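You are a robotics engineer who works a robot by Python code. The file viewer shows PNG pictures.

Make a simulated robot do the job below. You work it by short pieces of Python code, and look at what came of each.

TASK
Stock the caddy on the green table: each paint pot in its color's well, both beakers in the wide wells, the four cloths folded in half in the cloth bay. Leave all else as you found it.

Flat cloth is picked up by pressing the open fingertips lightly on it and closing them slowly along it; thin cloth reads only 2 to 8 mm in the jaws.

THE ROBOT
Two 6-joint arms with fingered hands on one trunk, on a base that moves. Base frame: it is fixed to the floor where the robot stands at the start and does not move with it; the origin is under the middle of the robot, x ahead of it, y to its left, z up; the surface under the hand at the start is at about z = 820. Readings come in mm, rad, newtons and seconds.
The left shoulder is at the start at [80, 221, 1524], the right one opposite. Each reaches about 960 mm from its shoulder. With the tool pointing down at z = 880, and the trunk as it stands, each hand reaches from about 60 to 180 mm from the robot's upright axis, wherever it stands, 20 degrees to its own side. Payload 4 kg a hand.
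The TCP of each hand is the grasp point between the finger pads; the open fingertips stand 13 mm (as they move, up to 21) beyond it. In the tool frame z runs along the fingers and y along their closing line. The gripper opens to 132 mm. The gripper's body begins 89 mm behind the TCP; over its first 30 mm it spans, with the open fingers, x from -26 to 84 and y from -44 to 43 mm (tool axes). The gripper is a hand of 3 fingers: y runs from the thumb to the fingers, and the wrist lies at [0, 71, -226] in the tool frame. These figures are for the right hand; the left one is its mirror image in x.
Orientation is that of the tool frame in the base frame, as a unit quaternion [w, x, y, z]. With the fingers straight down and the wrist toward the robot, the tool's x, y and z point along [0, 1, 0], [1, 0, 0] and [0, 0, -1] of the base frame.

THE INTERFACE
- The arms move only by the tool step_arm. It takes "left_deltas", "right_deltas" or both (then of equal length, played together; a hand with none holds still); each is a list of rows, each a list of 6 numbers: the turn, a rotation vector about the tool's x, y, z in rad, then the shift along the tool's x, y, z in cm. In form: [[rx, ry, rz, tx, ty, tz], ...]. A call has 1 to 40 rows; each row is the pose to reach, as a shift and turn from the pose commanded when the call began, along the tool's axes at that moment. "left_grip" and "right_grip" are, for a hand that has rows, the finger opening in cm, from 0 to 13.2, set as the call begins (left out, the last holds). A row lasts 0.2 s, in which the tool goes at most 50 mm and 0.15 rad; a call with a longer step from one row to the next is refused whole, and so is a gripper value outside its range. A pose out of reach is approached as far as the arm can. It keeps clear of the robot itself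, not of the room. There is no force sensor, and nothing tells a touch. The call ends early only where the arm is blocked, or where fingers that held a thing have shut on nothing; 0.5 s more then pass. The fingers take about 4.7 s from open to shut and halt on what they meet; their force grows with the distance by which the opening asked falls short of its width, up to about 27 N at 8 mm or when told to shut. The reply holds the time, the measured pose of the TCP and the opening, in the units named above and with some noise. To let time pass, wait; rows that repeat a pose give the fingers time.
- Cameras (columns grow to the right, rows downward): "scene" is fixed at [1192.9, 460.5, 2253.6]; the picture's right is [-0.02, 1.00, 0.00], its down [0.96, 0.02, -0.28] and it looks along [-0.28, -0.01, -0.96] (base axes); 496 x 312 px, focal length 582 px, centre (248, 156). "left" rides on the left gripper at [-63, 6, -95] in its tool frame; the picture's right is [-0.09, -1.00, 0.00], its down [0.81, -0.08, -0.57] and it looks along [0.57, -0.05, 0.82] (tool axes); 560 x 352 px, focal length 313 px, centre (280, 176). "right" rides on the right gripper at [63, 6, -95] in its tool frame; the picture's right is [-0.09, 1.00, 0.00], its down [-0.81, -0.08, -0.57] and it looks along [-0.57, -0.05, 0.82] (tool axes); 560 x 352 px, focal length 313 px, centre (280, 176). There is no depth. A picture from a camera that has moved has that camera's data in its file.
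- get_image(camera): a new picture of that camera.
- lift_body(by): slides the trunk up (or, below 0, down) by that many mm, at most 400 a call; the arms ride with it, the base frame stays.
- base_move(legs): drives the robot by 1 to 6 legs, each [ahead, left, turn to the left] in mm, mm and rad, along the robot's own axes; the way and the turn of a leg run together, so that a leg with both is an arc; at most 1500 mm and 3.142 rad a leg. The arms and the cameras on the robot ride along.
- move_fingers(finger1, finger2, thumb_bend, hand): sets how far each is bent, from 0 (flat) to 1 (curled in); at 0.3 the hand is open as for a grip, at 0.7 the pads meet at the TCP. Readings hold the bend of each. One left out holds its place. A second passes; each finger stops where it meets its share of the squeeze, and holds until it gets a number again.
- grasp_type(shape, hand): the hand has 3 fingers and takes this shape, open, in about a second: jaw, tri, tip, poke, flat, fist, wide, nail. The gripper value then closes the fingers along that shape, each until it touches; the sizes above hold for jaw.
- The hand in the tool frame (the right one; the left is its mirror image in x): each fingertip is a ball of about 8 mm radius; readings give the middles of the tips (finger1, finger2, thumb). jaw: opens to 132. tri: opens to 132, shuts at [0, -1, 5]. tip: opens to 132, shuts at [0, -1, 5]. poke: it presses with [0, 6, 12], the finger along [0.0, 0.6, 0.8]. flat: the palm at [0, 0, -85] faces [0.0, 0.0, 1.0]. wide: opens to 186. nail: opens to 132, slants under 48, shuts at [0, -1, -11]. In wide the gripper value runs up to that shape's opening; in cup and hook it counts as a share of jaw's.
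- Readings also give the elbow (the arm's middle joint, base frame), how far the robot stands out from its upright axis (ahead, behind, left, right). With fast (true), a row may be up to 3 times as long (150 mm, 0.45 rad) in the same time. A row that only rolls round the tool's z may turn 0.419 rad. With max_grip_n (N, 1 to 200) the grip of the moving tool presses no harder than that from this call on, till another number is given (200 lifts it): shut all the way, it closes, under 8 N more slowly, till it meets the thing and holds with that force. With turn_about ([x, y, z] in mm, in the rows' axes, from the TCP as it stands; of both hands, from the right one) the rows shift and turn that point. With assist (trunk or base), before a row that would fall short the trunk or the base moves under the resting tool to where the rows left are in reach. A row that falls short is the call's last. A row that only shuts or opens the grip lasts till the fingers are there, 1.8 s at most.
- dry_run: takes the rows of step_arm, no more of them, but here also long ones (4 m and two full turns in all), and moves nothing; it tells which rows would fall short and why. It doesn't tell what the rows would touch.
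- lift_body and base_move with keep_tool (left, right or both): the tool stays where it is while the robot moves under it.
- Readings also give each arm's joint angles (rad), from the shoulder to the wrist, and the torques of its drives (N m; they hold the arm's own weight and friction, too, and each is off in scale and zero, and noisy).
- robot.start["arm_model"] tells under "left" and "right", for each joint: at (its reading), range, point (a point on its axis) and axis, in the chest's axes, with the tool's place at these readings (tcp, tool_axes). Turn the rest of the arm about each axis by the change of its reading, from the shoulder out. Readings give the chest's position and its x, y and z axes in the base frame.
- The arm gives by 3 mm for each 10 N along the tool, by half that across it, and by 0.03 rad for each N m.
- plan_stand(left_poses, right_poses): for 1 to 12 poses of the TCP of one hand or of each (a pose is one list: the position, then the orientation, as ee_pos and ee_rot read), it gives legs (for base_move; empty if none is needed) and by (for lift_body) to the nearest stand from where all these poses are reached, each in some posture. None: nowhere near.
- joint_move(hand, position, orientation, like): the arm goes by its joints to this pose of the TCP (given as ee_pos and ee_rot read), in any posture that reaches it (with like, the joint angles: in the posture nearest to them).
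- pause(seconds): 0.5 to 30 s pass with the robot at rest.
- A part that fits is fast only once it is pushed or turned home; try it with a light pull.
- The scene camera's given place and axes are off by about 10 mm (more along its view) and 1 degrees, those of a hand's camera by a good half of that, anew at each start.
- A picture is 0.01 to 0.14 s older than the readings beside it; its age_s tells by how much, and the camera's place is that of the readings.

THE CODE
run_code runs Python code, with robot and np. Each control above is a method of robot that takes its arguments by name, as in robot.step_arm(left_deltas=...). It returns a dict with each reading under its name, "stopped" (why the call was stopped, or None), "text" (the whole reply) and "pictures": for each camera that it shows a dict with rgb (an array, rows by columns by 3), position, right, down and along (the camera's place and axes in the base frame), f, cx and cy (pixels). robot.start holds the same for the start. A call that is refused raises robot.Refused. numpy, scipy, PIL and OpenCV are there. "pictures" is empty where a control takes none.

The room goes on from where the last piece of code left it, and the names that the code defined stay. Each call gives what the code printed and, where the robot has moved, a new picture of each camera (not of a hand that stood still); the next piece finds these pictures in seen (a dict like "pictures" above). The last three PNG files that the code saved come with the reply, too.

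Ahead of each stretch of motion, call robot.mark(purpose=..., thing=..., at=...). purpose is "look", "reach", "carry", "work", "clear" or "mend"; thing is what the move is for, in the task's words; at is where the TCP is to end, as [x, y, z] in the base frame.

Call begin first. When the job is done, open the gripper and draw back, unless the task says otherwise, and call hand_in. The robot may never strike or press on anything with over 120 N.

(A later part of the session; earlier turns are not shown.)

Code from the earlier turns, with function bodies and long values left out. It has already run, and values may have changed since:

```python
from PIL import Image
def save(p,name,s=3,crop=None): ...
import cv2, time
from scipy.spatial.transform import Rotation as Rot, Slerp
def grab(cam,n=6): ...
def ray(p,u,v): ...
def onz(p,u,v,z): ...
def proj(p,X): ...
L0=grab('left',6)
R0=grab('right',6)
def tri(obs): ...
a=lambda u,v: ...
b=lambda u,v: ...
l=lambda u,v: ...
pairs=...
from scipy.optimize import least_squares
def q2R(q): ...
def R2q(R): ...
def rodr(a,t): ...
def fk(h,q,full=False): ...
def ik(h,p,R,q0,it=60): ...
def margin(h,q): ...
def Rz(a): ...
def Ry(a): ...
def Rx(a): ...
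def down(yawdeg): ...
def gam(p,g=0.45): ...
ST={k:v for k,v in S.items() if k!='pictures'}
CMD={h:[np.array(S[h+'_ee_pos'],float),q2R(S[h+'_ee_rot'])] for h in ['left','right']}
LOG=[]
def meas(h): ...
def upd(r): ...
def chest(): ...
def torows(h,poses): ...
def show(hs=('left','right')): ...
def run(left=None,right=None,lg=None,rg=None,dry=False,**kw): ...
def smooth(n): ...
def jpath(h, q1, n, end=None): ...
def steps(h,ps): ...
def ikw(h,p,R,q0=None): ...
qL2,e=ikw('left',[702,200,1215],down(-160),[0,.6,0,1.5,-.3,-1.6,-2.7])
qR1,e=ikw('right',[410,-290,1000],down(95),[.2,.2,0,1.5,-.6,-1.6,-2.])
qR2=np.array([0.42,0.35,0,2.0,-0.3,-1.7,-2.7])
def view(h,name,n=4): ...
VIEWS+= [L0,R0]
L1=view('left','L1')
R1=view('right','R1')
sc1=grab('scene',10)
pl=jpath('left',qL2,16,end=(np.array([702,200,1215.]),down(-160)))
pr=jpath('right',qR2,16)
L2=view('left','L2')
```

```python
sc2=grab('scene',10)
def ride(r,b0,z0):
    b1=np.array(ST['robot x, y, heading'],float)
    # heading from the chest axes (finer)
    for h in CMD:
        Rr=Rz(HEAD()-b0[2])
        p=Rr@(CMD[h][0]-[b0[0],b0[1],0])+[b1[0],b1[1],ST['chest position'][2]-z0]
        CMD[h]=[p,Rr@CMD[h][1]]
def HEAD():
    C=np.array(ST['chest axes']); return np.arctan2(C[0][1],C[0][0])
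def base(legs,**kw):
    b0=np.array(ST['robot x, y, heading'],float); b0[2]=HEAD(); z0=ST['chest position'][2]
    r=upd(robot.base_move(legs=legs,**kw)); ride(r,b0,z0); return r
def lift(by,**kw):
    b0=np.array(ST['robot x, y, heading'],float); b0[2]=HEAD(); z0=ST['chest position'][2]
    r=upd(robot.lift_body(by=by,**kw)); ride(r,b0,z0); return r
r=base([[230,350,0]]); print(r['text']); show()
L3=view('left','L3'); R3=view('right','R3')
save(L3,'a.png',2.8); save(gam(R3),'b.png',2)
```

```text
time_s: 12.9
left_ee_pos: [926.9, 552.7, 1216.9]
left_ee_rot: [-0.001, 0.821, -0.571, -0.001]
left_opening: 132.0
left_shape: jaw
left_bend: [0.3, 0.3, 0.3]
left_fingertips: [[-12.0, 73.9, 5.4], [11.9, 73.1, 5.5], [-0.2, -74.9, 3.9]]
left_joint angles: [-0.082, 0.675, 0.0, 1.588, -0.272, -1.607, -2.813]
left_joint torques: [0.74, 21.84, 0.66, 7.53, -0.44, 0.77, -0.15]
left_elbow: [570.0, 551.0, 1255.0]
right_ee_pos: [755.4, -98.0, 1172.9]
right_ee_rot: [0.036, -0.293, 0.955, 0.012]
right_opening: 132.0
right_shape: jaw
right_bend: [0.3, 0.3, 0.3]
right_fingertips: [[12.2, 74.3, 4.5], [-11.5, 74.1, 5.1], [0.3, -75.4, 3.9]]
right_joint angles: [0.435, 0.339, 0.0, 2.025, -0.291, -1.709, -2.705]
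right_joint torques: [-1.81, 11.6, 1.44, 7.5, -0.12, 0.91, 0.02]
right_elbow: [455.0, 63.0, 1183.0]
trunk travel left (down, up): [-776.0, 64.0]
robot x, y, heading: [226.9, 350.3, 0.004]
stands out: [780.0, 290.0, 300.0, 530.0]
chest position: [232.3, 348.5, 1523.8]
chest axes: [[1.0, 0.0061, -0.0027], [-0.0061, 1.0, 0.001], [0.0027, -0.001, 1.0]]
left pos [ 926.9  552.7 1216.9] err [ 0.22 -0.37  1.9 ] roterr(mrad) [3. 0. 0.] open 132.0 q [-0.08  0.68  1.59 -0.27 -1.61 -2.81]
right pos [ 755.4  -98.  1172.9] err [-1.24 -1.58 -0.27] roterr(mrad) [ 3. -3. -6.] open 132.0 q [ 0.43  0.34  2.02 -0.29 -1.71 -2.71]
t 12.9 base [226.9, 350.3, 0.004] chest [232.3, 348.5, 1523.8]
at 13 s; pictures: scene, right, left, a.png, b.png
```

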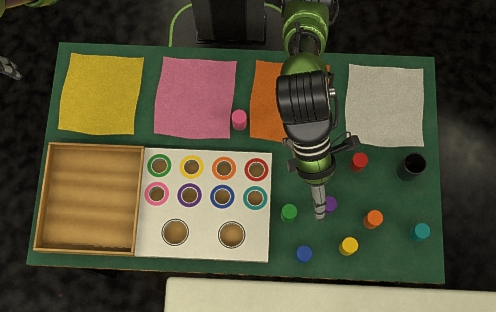

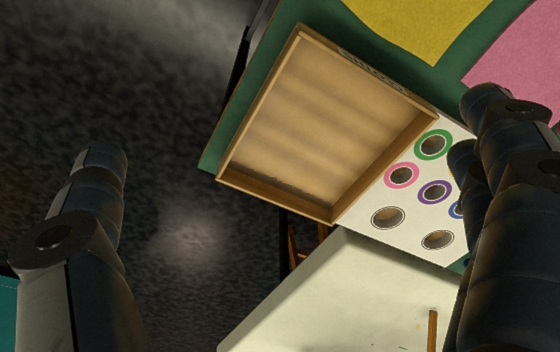

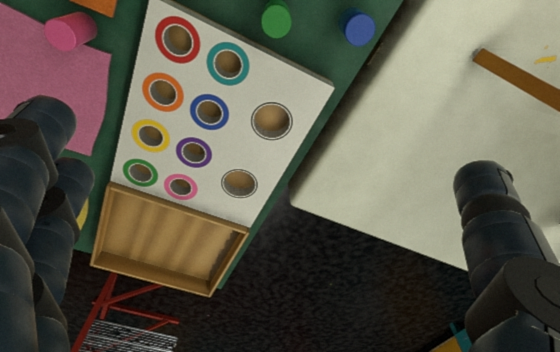

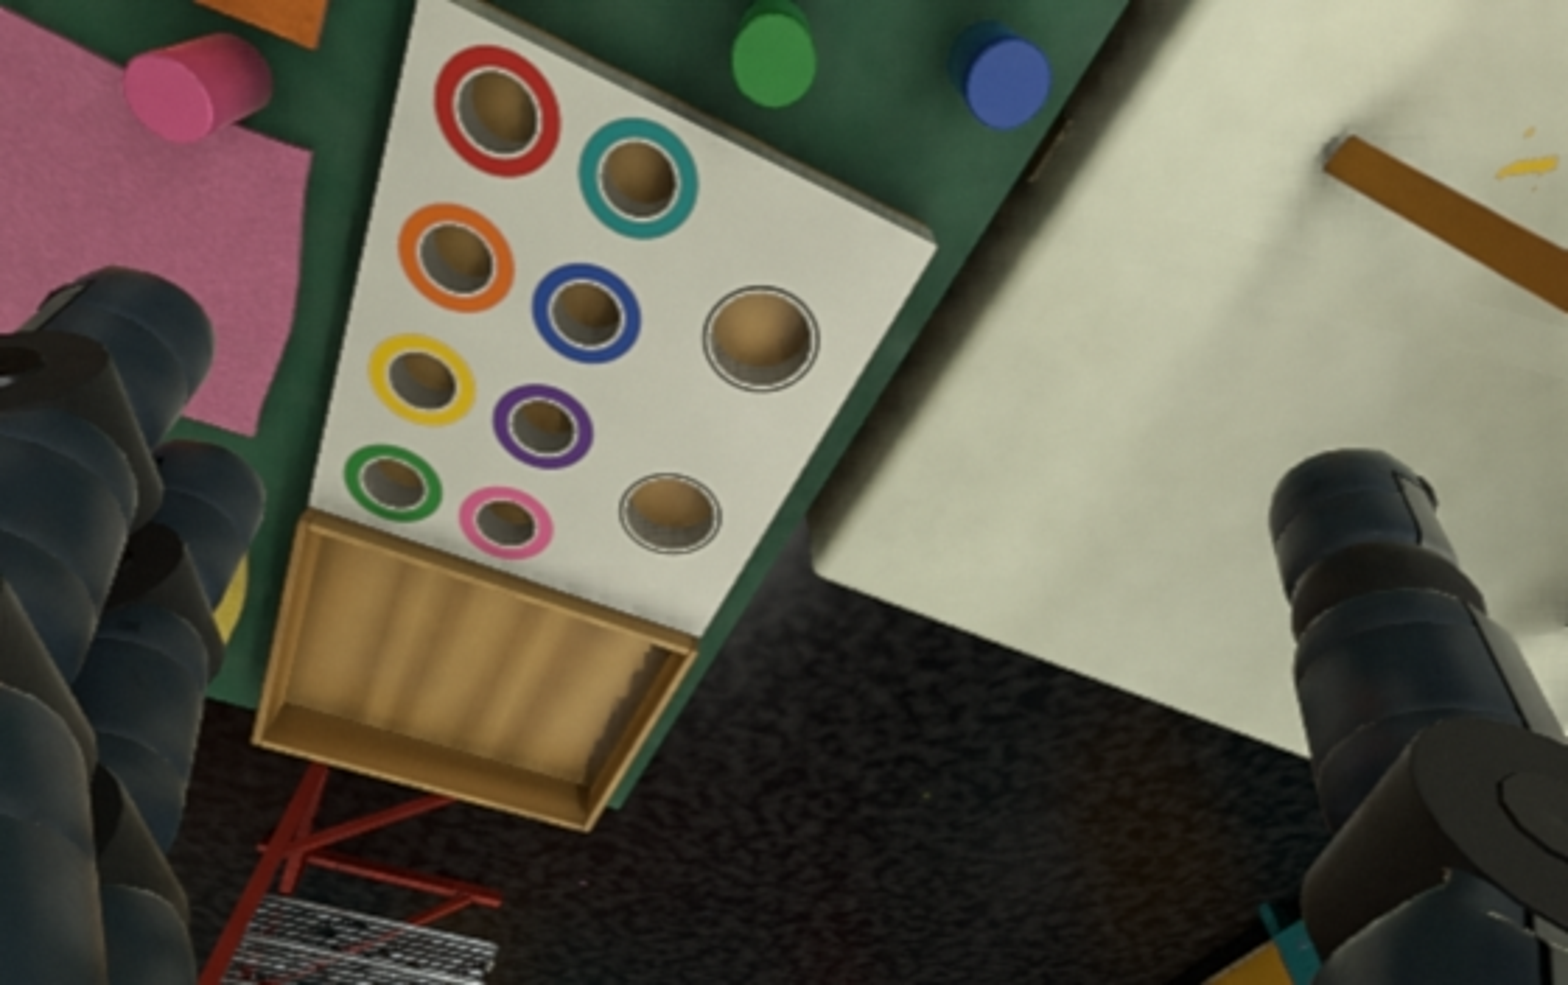

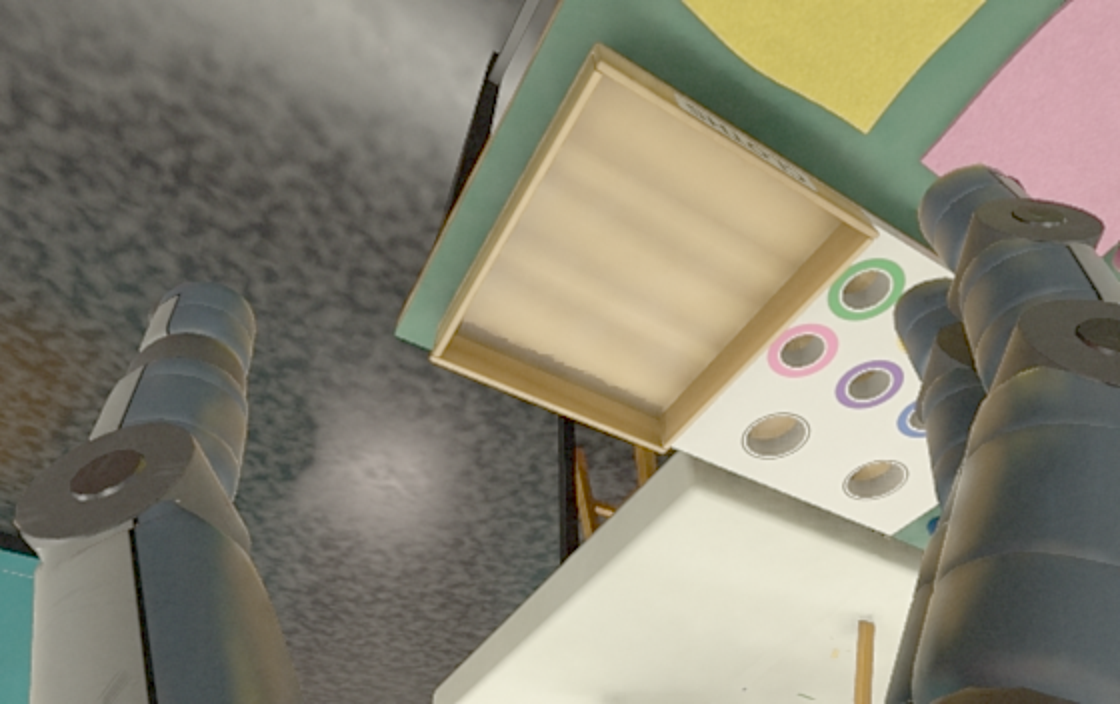

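```python
r=lift(-215); show(); print(ST['left_elbow'],ST['right_elbow'])
L4=view('left','L4'); R4=view('right','R4')
save(L4,'a.png',2.8); save(R4,'b.png',2.5); save(R3,'c.png',2.5)
```

```text
left pos [ 927.2  552.9 1002.6] err [ 0.52 -0.17  2.7 ] roterr(mrad) [0. 0. 0.] open 132.0 q [-0.08  0.68  1.59 -0.27 -1.61 -2.81]
right pos [755.9 -97.2 959. ] err [-0.74 -0.78  0.93] roterr(mrad) [ 3. -1. -6.] open 132.0 q [ 0.43  0.34  2.03 -0.29 -1.71 -2.71]
t 16.0 base [226.9, 350.3, 0.006] chest [232.6, 349.1, 1308.7]
[571.0, 551.0, 1041.0] [456.0, 63.0, 968.0]
at 16 s; pictures: scene, right, left, a.png, b.png, c.png
```

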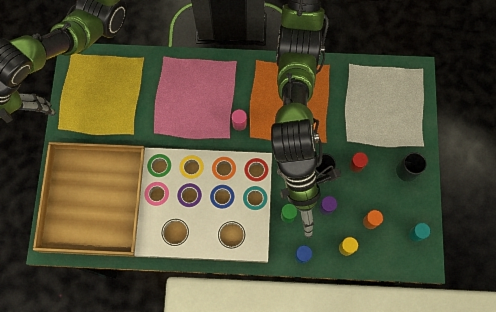

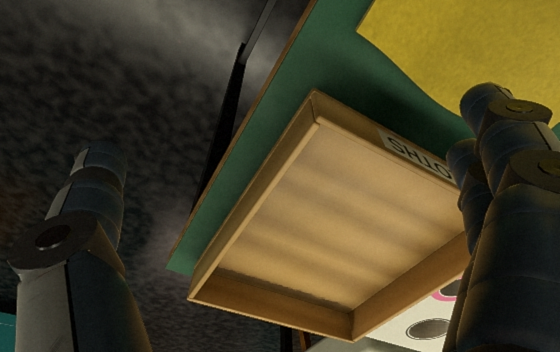

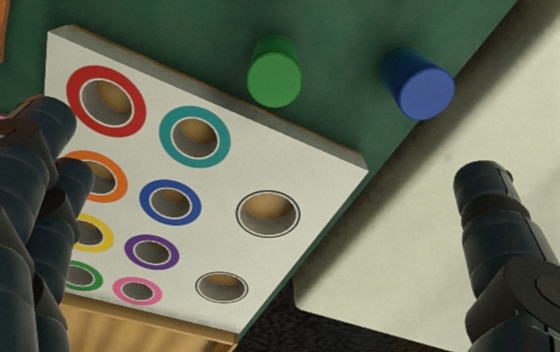

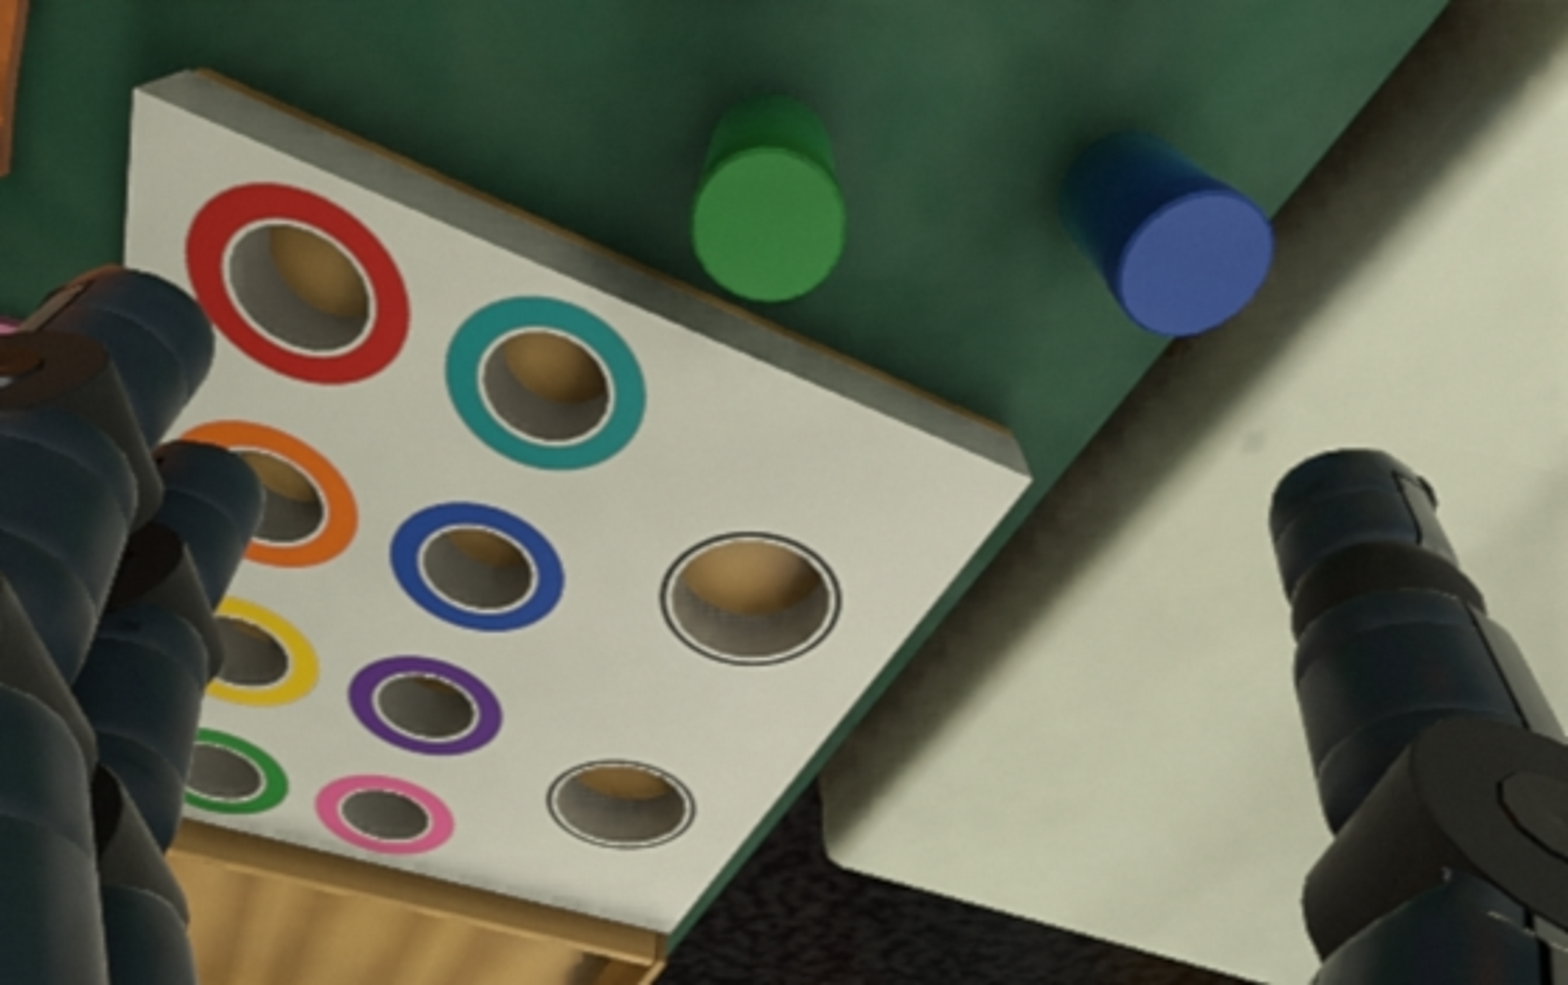

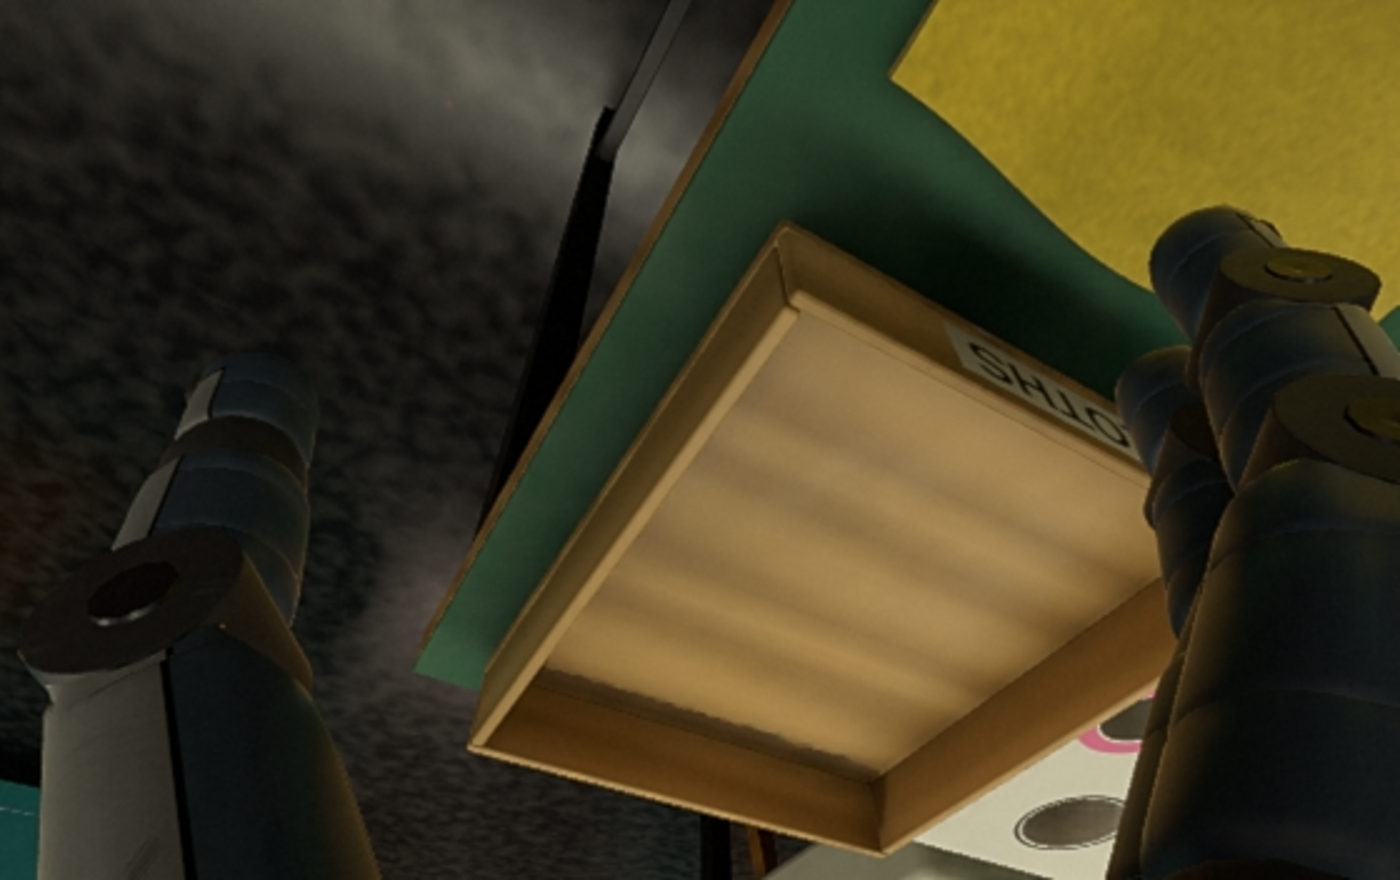

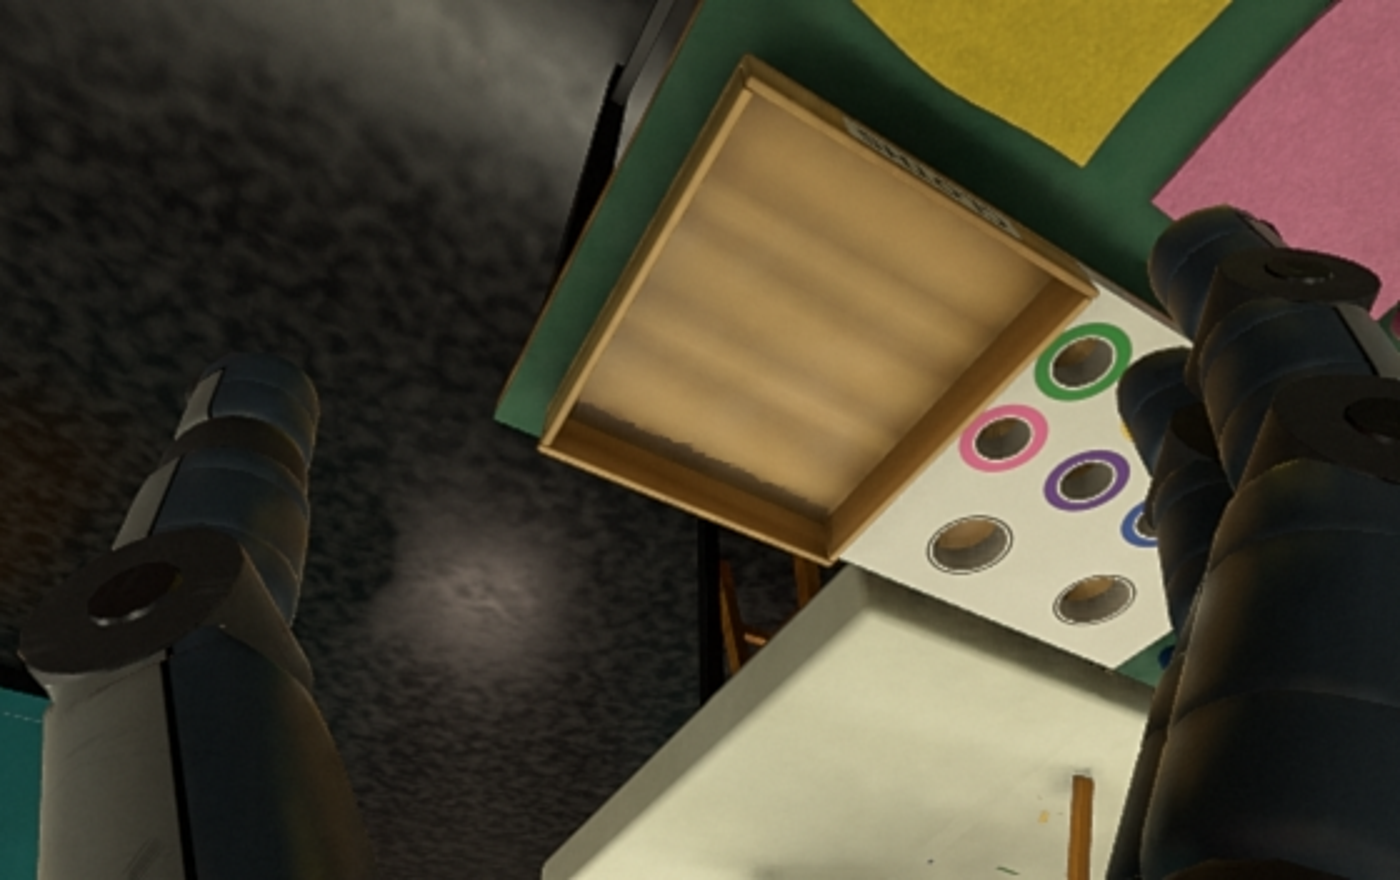

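```python
sc2.update(name='S',hand='scene')
V={p['name']:p for p in VIEWS}; V['S']=sc2
def sca(s,d): return {k:(u/s,v/s) for k,(u,v) in d.items()}
OBS={}
OBS['S']={n:s for n,(s,q) in pairs.items()}
OBS['S'].update(c1=a(174,615),c2=a(746,637),c3=a(79,1258),c4=a(682,1281),cy3=a(229,531),cy4=a(684,567),cy1=(20+308/6,317/6),tl=(20+235/6,252/6),bl=a(37,1346),cp3=(20+804/6,798/6),
  red=b(842,717),teal=b(1215,1143))
OBS['L0']={n:q for n,(s,q) in pairs.items()}
OBS['L1']=sca(2.5,dict(wg=(1281,237),wp=(1170,368),wv=(1365,462),c2=(1226,115),c3=(639,343),c4=(956,522)))
OBS['L2']=sca(2.5,dict(wg=(908,91),wp=(1015,150),W1=(1211,136),c1=(630,457),c2=(806,135),c3=(946,577),c4=(1176,327),cy1=(254,263),cy3=(573,393),cy4=(696,141),cp3=(729,49),tl=(200,290)))
OBS['L3']=sca(2.8,dict(wr=(497,111),wt=(638,179),wo=(456,258),wb=(586,314),wy=(422,380),wv=(543,427),wg=(392,484),wp=(506,523),W2=(761,339),W1=(670,514),c1=(251,743),c3=(590,831),c4=(697,650),cad2=(937,246),cp4=(312,152),cp3=(254,436),co3=(317,48),pink=(170,100),green=(774,63),blue=(1008,83)))
OBS['L4']=sca(2.8,dict(wr=(299,286),wt=(545,385),wb=(477,568),wv=(425,706),wp=(385,815),W2=(751,600),W1=(621,805),cad=(133,90),cad2=(1033,479),green=(769,225),blue=(1196,264),co3=(8,173)))
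OBS['R0']=sca(3,dict(cy1=(669,534),tl=(596,627)))
OBS['R3']=sca(2.5,dict(wg=(1083,362),wp=(1004,438),wv=(1087,481),W1=(969,545),W2=(1094,600),c1=(748,77),c2=(1100,291),c3=(538,449),c4=(829,567),cy4=(1085,166),cp3=(1152,203),cad2=(1115,669),bl=(495,418)))
OBS['R4']=sca(2.5,dict(c3=(467,748),c4=(884,857),cy3=(890,78),bl=(414,668),c1=(793,297)))
OBS['R1']=sca(2.8,dict(cy3=(1248,781)))
def camR(p): return np.array([p['right'],p['down'],p['along']]).T
def corr(p,d,dv=None):
    R=camR(p); U,_,Vt=np.linalg.svd(R); R=U@Vt
    q=dict(p); R2=R@Rot.from_rotvec(d[:3]).as_matrix(); pos=p['position']+R@d[3:6]
    if dv is not None: R2=Rot.from_rotvec(dv[:3]).as_matrix()@R2; pos=pos+dv[3:]
    q.update(position=pos,right=R2[:,0],down=R2[:,1],along=R2[:,2]); return q
names=sorted({n for o in OBS.values() for n in o}); vn=[v for v in OBS if v!='S']
WELLS=['wg','wy','wo','wr','wp','wv','wb','wt','W1','W2']; POTS=['green','yellow','orange','red','pink','purple','blue','teal']
def grp(n):
    if n in WELLS or n in('cad','cad2'): return 0
    if n in POTS: return 1
    if n in('c1','c2','c3','c4'): return 2
    if n in('tl','bl'): return 3
    return 4
z0=np.array([855,885,870,820,823.])
x0=np.r_[np.zeros(18),z0,np.concatenate([onz(sc2,*OBS['S'][n],z0[grp(n)])[:2] for n in names]),np.zeros(6*len(vn))]
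CI=dict(scene=0,left=6,right=12)
def unpack(x):
    Z=x[18:23]; P={n:np.r_[x[23+2*i:25+2*i],Z[grp(n)]] for i,n in enumerate(names)}; o=23+2*len(names)
    dv={v:x[o+6*i:o+6*i+6] for i,v in enumerate(vn)}; return Z,P,dv
def res(x):
    Z,P,dv=unpack(x); r=[]
    for v,o in OBS.items():
        c=CI[V[v]['hand']]; p=corr(V[v],x[c:c+6],dv.get(v))
        r.append((proj(p,np.array([P[n] for n in o]))-np.array(list(o.values()))).ravel()/(0.3 if v=='S' else 0.7))
    r+= [x[0:3]/0.015,x[3:6]/12,x[6:9]/0.01,x[9:12]/5,x[12:15]/0.01,x[15:18]/5]
    for d in dv.values(): r+=[d[:3]/0.002,d[3:]/0.7]
    return np.concatenate(r)
sol=least_squares(res,x0,loss='soft_l1'); x=sol.x; Z,P,dv=unpack(x)
cov=np.linalg.inv(sol.jac.T@sol.jac); sd=np.sqrt(np.diag(cov))
for c,i in CI.items(): print(c,x[i:i+3]*1000,x[i+3:i+6],'sd',sd[i:i+3]*1000,sd[i+3:i+6])
print('Z',Z,sd[18:23])
for n in names: print(n,P[n])
for v,o in OBS.items():
    c=CI[V[v]['hand']]; p=corr(V[v],x[c:c+6],dv.get(v)); e=proj(p,np.array([P[n] for n in o]))-np.array(list(o.values()))
    print(v,'rms',np.sqrt((e**2).mean()).round(2),[n for n,k in zip(o,e) if np.linalg.norm(k)>1.5],None if v=='S' else (dv[v][:3]*1000,dv[v][3:]))
CAL={c:x[i:i+6].copy() for c,i in CI.items()}; DV=dict(dv)
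```

```text
scene [ -3.8   -5.01 -11.11] [-4.6  -3.33 -5.13] sd [3.76 4.06 2.09] [5.84 5.88 3.7 ]
left [-12.76   1.37   2.1 ] [ 1.8  -3.56  8.35] sd [2.12 2.12 2.02] [1.36 1.7  2.34]
right [-2.07 -1.15 -6.48] [-0.3   4.66 -6.07] sd [3.47 3.27 2.92] [1.43 2.26 2.81]
Z [853.98 883.25 869.9  819.5  824.76] [3.15 3.15 3.2  3.45 3.21]
W1 [984.78 269.76 853.98]
W2 [985.98 406.9  853.98]
bl [1071.11  -92.96  819.5 ]
blue [1028.05  580.12  883.25]
c1 [773.15 -59.93 869.9 ]
c2 [777.01 178.95 869.9 ]
c3 [1040.6   -62.58  869.9 ]
c4 [1041.52  176.44  869.9 ]
cad [777.31 498.04 853.98]
cad2 [1047.79  495.78  853.98]
co3 [728.09 442.7  824.76]
co4 [735.7  640.98 824.76]
cp3 [725.67 193.41 824.76]
cp4 [733.04 390.83 824.76]
cy1 [504.45 -48.56 824.76]
cy3 [721.84 -56.69 824.76]
cy4 [730.15 141.3  824.76]
green [929.95 543.74 883.25]
orange [937.59 748.14 883.25]
pink [692.66 414.14 883.25]
purple [907.61 639.14 883.25]
red [794.81 715.56 883.25]
teal [964.84 859.62 883.25]
tl [471.53 -87.38 819.5 ]
wb [892.68 379.71 853.98]
wg [818.79 218.56 853.98]
wo [820.89 380.7  853.98]
wp [890.86 217.8  853.98]
wr [821.43 461.76 853.98]
wt [893.32 460.82 853.98]
wv [891.74 298.74 853.98]
wy [819.86 299.65 853.98]
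yellow [1004.48  687.68  883.25]
S rms 0.21 [] None
L0 rms 0.34 [] (array([ 0.54, -0.36,  0.11]), array([ 0.36, -0.05, -0.56]))
L1 rms 0.92 ['c2'] (array([ 0.73, -0.37,  0.18]), array([-0.2 ,  0.17,  0.11]))
L2 rms 0.41 [] (array([0.27, 0.37, 0.02]), array([ 0.03, -0.07, -0.29]))
L3 rms 0.38 [] (array([ 0.4 , -0.46, -0.01]), array([-0.  ,  0.16,  0.35]))
L4 rms 0.39 ['co3'] (array([-0.16,  0.47,  0.37]), array([ 0.06, -0.27,  0.16]))
R0 rms 0.07 [] (array([-0.25,  0.31, -0.17]), array([-0.13, -0.06,  0.1 ]))
R3 rms 0.61 ['c2'] (array([0.66, 0.75, 0.11]), array([ 0.03,  0.4 , -0.06]))
R4 rms 0.14 [] (array([-0.45, -0.91, -0.15]), array([-0.03, -0.32,  0.13]))
R1 rms 0.13 [] (array([0.02, 0.41, 0.37]), array([-0.09,  0.06, -0.07]))
at 16 s; pictures: none, as the robot has not moved
```

```python
from scipy.ndimage import map_coordinates, gaussian_filter1d
def cam(p): return corr(p,CAL[p['hand']],DV.get(p.get('name')))
def samp(img,uv):
    return np.stack([map_coordinates(img[...,c],[uv[...,1]-.5,uv[...,0]-.5],order=1,mode='nearest') for c in range(3)],-1)
def polar(p,c,rs,angs):
    X=np.stack([c[0]+rs[None]*np.cos(angs)[:,None],c[1]+rs[None]*np.sin(angs)[:,None],np.full((len(angs),len(rs)),c[2])],-1)
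    return samp(p['rgb'],proj(p,X))
rs=np.arange(10,40,0.25); angs=np.radians(np.arange(0,360,5))
for v,n in [('L4','wt'),('L4','wr'),('L0','wg'),('L4','W2'),('L4','green'),('L4','blue')]:
    I=polar(cam(V[v]),P[n],rs,angs); g=np.linalg.norm(np.gradient(I,axis=1),axis=2).mean(0)
    pk=[(rs[i],round(g[i],1)) for i in range(1,len(rs)-1) if g[i]>g[i-1] and g[i]>=g[i+1] and g[i]>1.5]
    print(v,n,[(float(a_),float(b_)) for a_,b_ in pk])
def overlay(p,curves,name,s=3,crop=None,g=1.0):
    im=(255*(np.clip(p['rgb'],0,255)/255)**g).astype(np.uint8); im=cv2.resize(im,None,fx=s,fy=s,interpolation=cv2.INTER_CUBIC)
    for cv_,col in curves:
        uv=proj(p,cv_) if np.shape(cv_)[-1]==3 else np.asarray(cv_)
        for u,v in uv:
            if abs(u)<1e4 and abs(v)<1e4: cv2.circle(im,(int(round((u*s-.5)*16)),int(round((v*s-.5)*16))),18,col,-1,cv2.LINE_AA,4)
    if crop: im=im[int(crop[1]*s):int(crop[3]*s),int(crop[0]*s):int(crop[2]*s)]
    Image.fromarray(im).save(name)
def circ(c,r,n=48,ax=None):
    t=np.linspace(0,2*np.pi,n,endpoint=False); e1,e2=(np.array([1.,0,0]),np.array([0,1.,0])) if ax is None else ax
    return np.asarray(c)+r*(np.cos(t)[:,None]*e1+np.sin(t)[:,None]*e2)
def ball(p,c,r):
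    d=c-p['position']; D=np.linalg.norm(d); d/=D; e1=np.cross(d,[0,0,1.]); e1/=np.linalg.norm(e1); e2=np.cross(d,e1)
    return circ(c-d*r*r/D,r*np.sqrt(1-r*r/D/D),40,(e1,e2))
for h,v,fn in [('left','L4','a.png'),('right','R3','b.png')]:
    p=corr(V[v],CAL[h]); tp,tR=V[v]['tool']
    cs=[(ball(p,tp+tR@np.array(t),8),(255,0,0)) for t in ST[h+'_fingertips']]+[(ball(p,tp+tR@np.array(t),0.2),(255,255,0)) for t in ST[h+'_fingertips']]
    overlay(p,cs,fn,2.8,g=0.6)
```

```text
L4 wt [(18.25, 15.4), (19.5, 21.3), (21.5, 11.7), (29.75, 12.8), (36.5, 2.2)]
L4 wr [(18.25, 13.4), (19.75, 23.3), (21.5, 13.1), (29.25, 14.2), (36.25, 2.2)]
L0 wg [(18.25, 15.7), (19.5, 24.6), (21.25, 12.0), (29.5, 12.8), (30.5, 12.2)]
L4 W2 [(29.5, 19.0), (31.75, 21.5), (34.0, 11.1)]
L4 green [(18.5, 7.7), (22.25, 1.6), (33.5, 3.1), (34.75, 2.0), (36.25, 1.6)]
L4 blue [(18.25, 9.1)]
at 16 s; pictures: a.png, b.png
```

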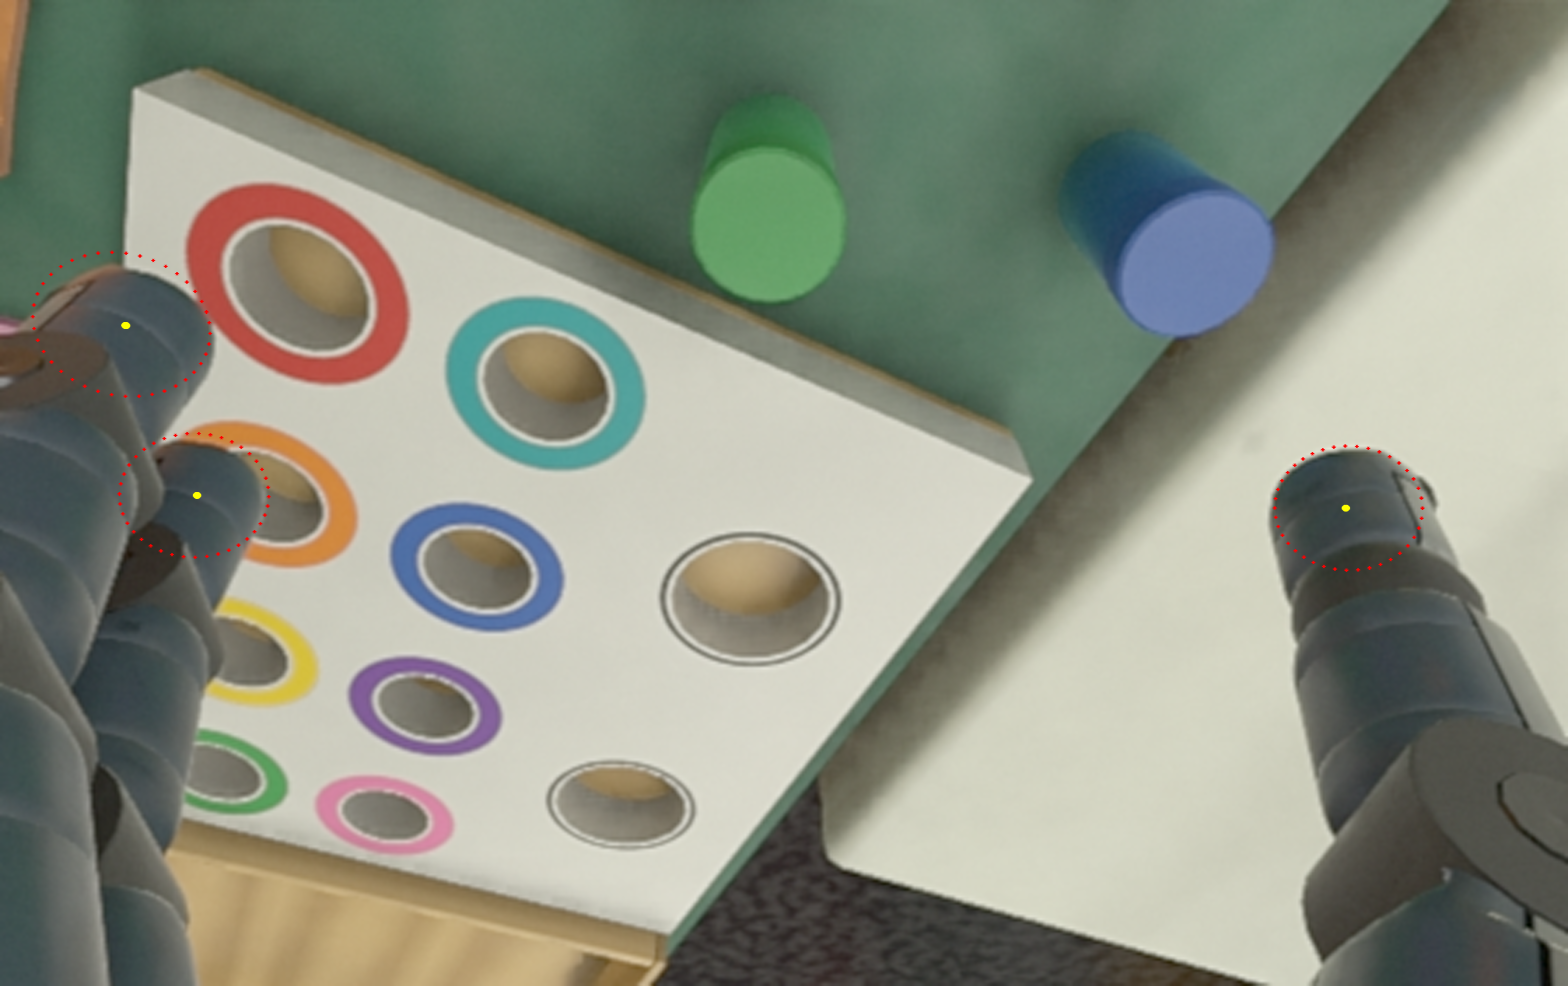

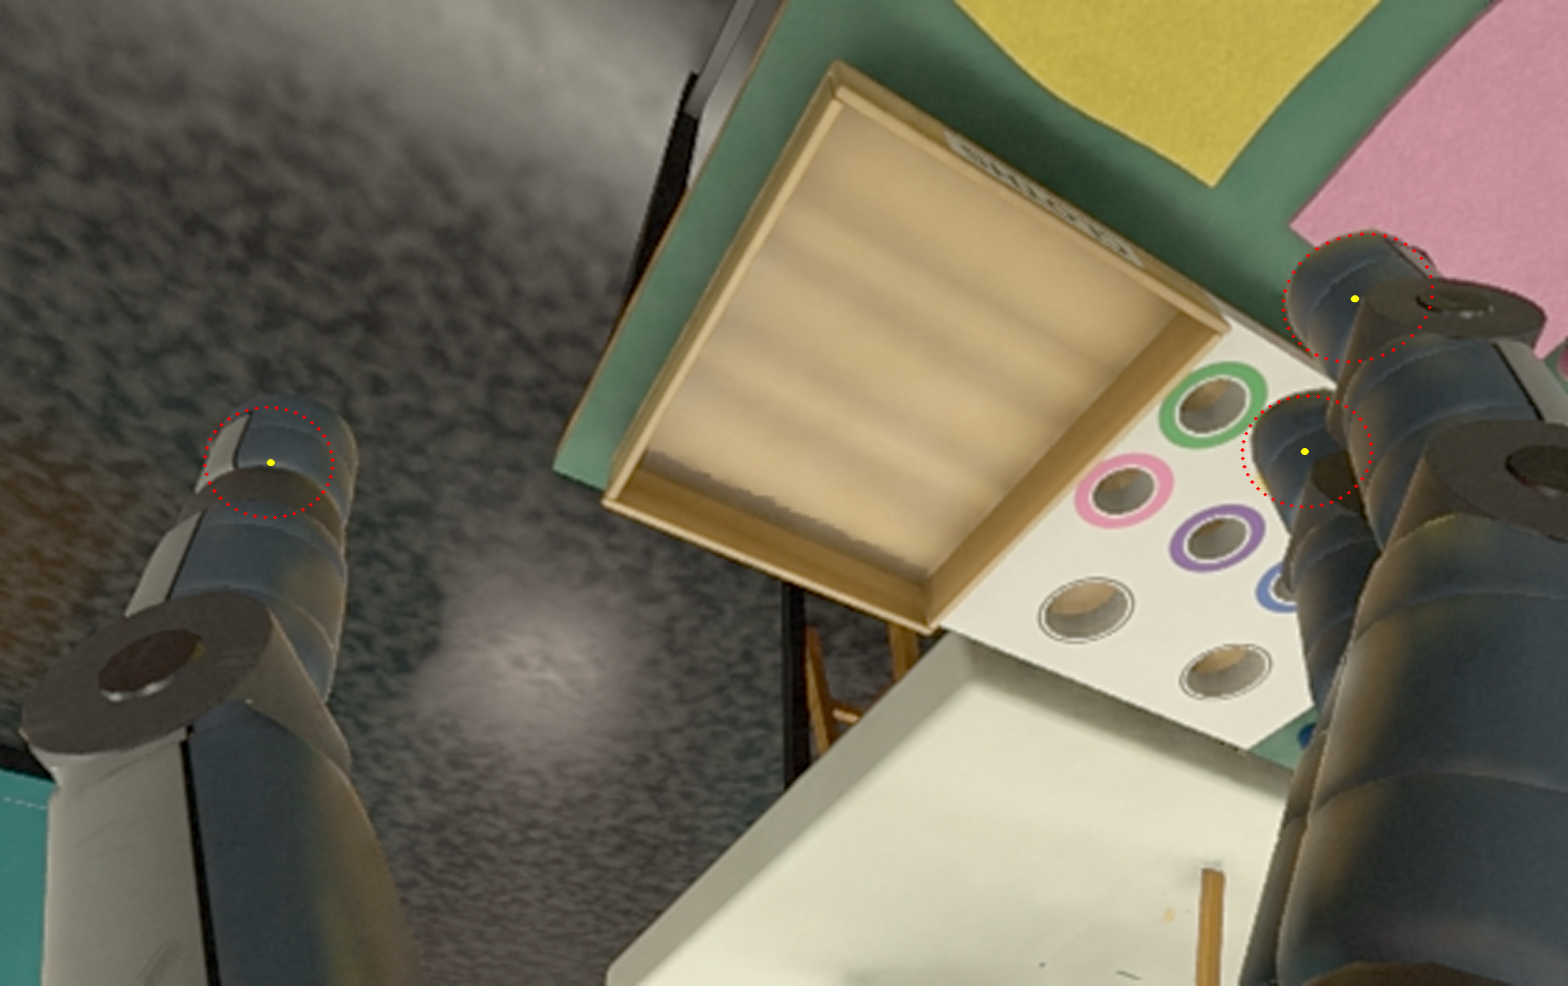

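```python
def fillet(pts,rad):
    pts=[np.array(p,float) for p in pts]; out=[pts[0]]
    for i in range(1,len(pts)-1):
        a_,b_,c_=pts[i-1:i+2]; r=rad[i-1] if np.ndim(rad) else rad
        la,lc=np.linalg.norm(a_-b_),np.linalg.norm(c_-b_)
        ra,rc=(r if np.ndim(r) else (r,r))
        ra=min(ra,la*(1 if i==1 else .5)); rc=min(rc,lc*(1 if i==len(pts)-2 else .5))
        A=b_+(a_-b_)/la*ra; C=b_+(c_-b_)/lc*rc
        for t in np.linspace(0,1,25): out.append((1-t)**2*A+2*t*(1-t)*b_+t*t*C)
    out.append(pts[-1]); out=np.array(out)
    s=np.r_[0,np.cumsum(np.linalg.norm(np.diff(out,axis=0),axis=1))]; k=np.r_[True,np.diff(s)>1e-6]; s=s[k]; out=out[k]
    ss=np.linspace(0,s[-1],max(20,int(s[-1]*2))); return np.stack([np.interp(ss,s,out[:,j]) for j in range(3)],1),ss
def timed(ss,vlim,acc=10,nmin=1,v0=4,v1=2):
    # speeds in mm per row
    v=np.array(vlim,float)*np.ones(len(ss)); ds=ss[1]-ss[0]; v[0]=min(v[0],v0); v[-1]=min(v[-1],v1)
    for i in range(1,len(v)): v[i]=min(v[i],np.sqrt(v[i-1]**2+2*acc*ds))
    for i in range(len(v)-2,-1,-1): v[i]=min(v[i],np.sqrt(v[i+1]**2+2*acc*ds))
    t=np.r_[0,np.cumsum(2*ds/(v[1:]+v[:-1]))]; n=max(int(np.ceil(t[-1])),nmin)
    return np.interp(np.arange(1,n+1)/n*t[-1],t,ss)
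def cpath(h,pts,R1=None,rad=40,vmax=42,slow0=None,slow1=None,nmin=1,turn=(0,1),acc=10):
    p0,R0_=CMD[h]; X,ss=fillet([p0]+list(pts),rad); v=np.full(len(ss),float(vmax))
    if slow0: v[ss<slow0[0]]=slow0[1]
    if slow1: v[ss>ss[-1]-slow1[0]]=slow1[1]
    # slow down in tight bends
    d2=np.linalg.norm(np.gradient(np.gradient(X,ss,axis=0),ss,axis=0),axis=1); v=np.minimum(v,np.sqrt(1.8*acc/np.maximum(gaussian_filter1d(d2,6),1e-6)))
    rv=np.zeros(3) if R1 is None else Rot.from_matrix(R1@R0_.T).as_rotvec()
    a0,a1=(turn[0]*ss[-1],turn[1]*ss[-1]) if turn[1]<=1 and turn[1]>0 else (turn[0],ss[-1]+turn[1])
    if np.linalg.norm(rv)>1e-3:
        m=(ss>=a0)&(ss<=a1); v[m]=np.minimum(v[m],0.13*(a1-a0)/(1.5*np.linalg.norm(rv)))
    out=[]
    for s in timed(ss,v,acc,nmin):
        u=np.clip((s-a0)/(a1-a0),0,1); u=u*u*(3-2*u)
        out.append((np.array([np.interp(s,ss,X[:,j]) for j in range(3)]),Rot.from_rotvec(rv*u).as_matrix()@R0_))
    return out
def rebase(h):
    # take the commanded place to be where the hand stands, so that rows correct what is left over
    CMD[h][0]=meas(h)[0].copy()
def yawat(xy,rel=-157):
    c,C=chest(); sh=c+C@[74.5,219.7,0]; return np.degrees(np.arctan2(xy[1]-sh[1],xy[0]-sh[0]))+rel
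ZG=874
rebase('left')
g=P['green']; pl=cpath('left',[[g[0],g[1],930],[g[0],g[1],ZG]],down(yawat(g)),nmin=12,slow1=(30,10),turn=(0,.6))
print(len(pl),yawat(g))
robot.mark(purpose='reach',thing='green paint pot',at=[float(g[0]),float(g[1]),ZG])
r=run(pl,lg=62); show(['left']); print(ST['left_fingertips'])
L5=view('left','L5')
p=cam(L5); tp,tR=L5['tool']
overlay(p,[(circ(g,18),(255,255,0)),(circ([g[0],g[1],819.5],18),(255,255,0)),(circ(P['wt'],19.5),(255,0,0)),(circ(P['W2'],29.5),(255,0,0))]+[(ball(p,tp+tR@np.array(t),8),(255,0,0)) for t in ST['left_fingertips']],'a.png',2.8,g=.7)
```

```text
12 -159.34081634952454
left pos [929.6 544.3 873. ] err [-0.35  0.56 -1.  ] roterr(mrad) [-1.  3. -5.] open 61.4 q [-0.1   0.54  1.42 -0.29 -1.32 -2.72]
t 19.0 base [226.9, 350.3, 0.006] chest [232.0, 349.2, 1308.6]
[[-12.5, 38.0, 4.2], [12.1, 37.7, 5.4], [0.4, -40.7, 3.6]]
at 19 s; pictures: scene, left, a.png
```

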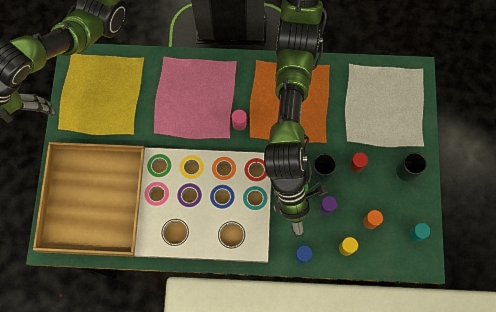

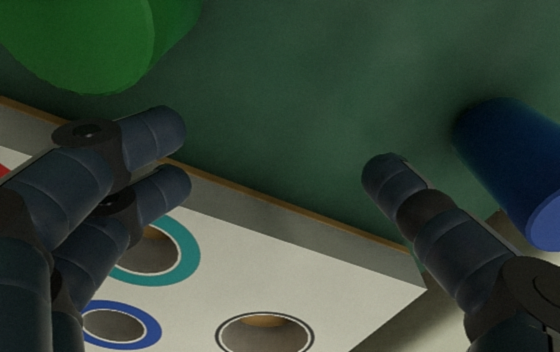

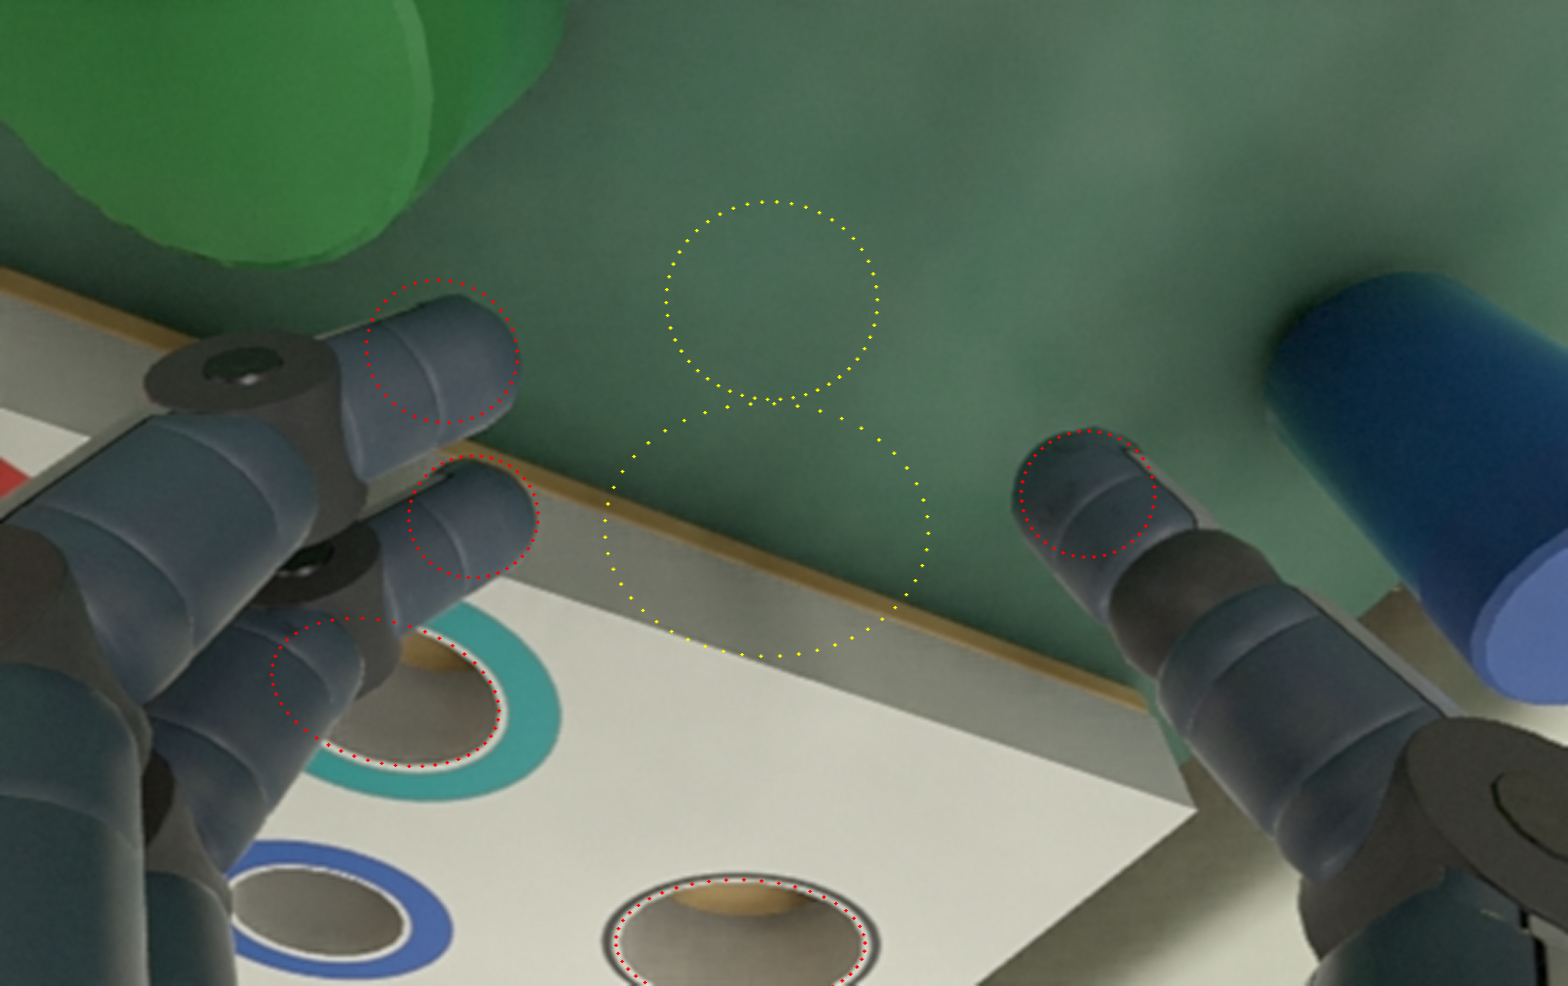

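```python
sc3=grab('scene',8); sc3.update(name='S3',hand='scene')
p=cam(L5)
pts=np.array([(5,125),(100,207),(200,255),(280,268),(350,250),(400,210),(430,130),(425,40)])/2.8
X=np.array([onz(p,u,v,883.3) for u,v in pts]); print(X)
f=least_squares(lambda c:np.linalg.norm(X[:,:2]-c[:2],axis=1)-c[2],[874,569,18]); print(f.x,f.fun)
g2=np.r_[f.x[:2],883.3]
overlay(p,[(circ(g2,18.3),(255,255,0)),(circ([g2[0],g2[1],819.5],18.3),(255,255,0)),(circ(P['blue'],18.3),(255,0,0)),(circ(P['blue']*[1,1,0]+[0,0,819.5],18.3),(255,0,0))],'a.png',2.8,g=.7)
ps=cam(sc3)
overlay(ps,[(circ(P[n],18.3,16),(255,255,255)) for n in POTS]+[(circ(g2,18.3,16),(255,255,0))],'b.png',6,crop=(220,90,460,290),g=.7)
print(LOG[-1]['text'])
```

```text
[[854.87 557.13 883.3 ]
 [862.02 553.09 883.3 ]
 [870.16 552.21 883.3 ]
 [876.77 554.01 883.3 ]
 [882.19 558.44 883.3 ]
 [885.5  563.97 883.3 ]
 [886.42 571.71 883.3 ]
 [884.63 578.23 883.3 ]]
[868.02 570.38  18.47] [ 0.2  -0.17 -0.18  0.08  0.05  0.15 -0.02 -0.1 ]
time_s: 19.0
left_ee_pos: [929.6, 544.3, 873.0]
left_ee_rot: [0.001, 0.821, -0.571, -0.001]
left_opening: 61.4
left_shape: jaw
left_bend: [0.52, 0.52, 0.51]
left_fingertips: [[-12.5, 38.0, 4.2], [12.1, 37.7, 5.4], [0.4, -40.7, 3.6]]
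left_joint angles: [-0.098, 0.539, 0.0, 1.421, -0.29, -1.319, -2.716]
left_joint torques: [0.29, 19.86, 0.55, 8.62, -0.5, 0.74, -0.16]
left_elbow: [531.0, 551.0, 1006.0]
right_ee_pos: [755.4, -97.0, 957.9]
right_ee_rot: [0.035, -0.293, 0.955, 0.012]
right_opening: 132.0
right_shape: jaw
right_bend: [0.3, 0.3, 0.3]
right_fingertips: [[12.2, 74.3, 4.5], [-11.5, 74.1, 5.1], [0.3, -75.4, 3.9]]
right_joint angles: [0.433, 0.339, 0.0, 2.025, -0.293, -1.709, -2.705]
right_joint torques: [-1.68, 11.45, 1.27, 7.87, -0.09, 0.79, -0.01]
right_elbow: [456.0, 63.0, 968.0]
left joints allow a turn about the tool's z of: [0.175, -1.571]
trunk travel left (down, up): [-561.0, 279.0]
robot x, y, heading: [226.9, 350.3, 0.006]
stands out: [780.0, 290.0, 300.0, 530.0]
chest position: [232.0, 349.2, 1308.6]
chest axes: [[1.0, 0.0061, -0.003], [-0.0061, 1.0, 0.0006], [0.003, -0.0006, 1.0]]
at 19 s; pictures: a.png, b.png
```

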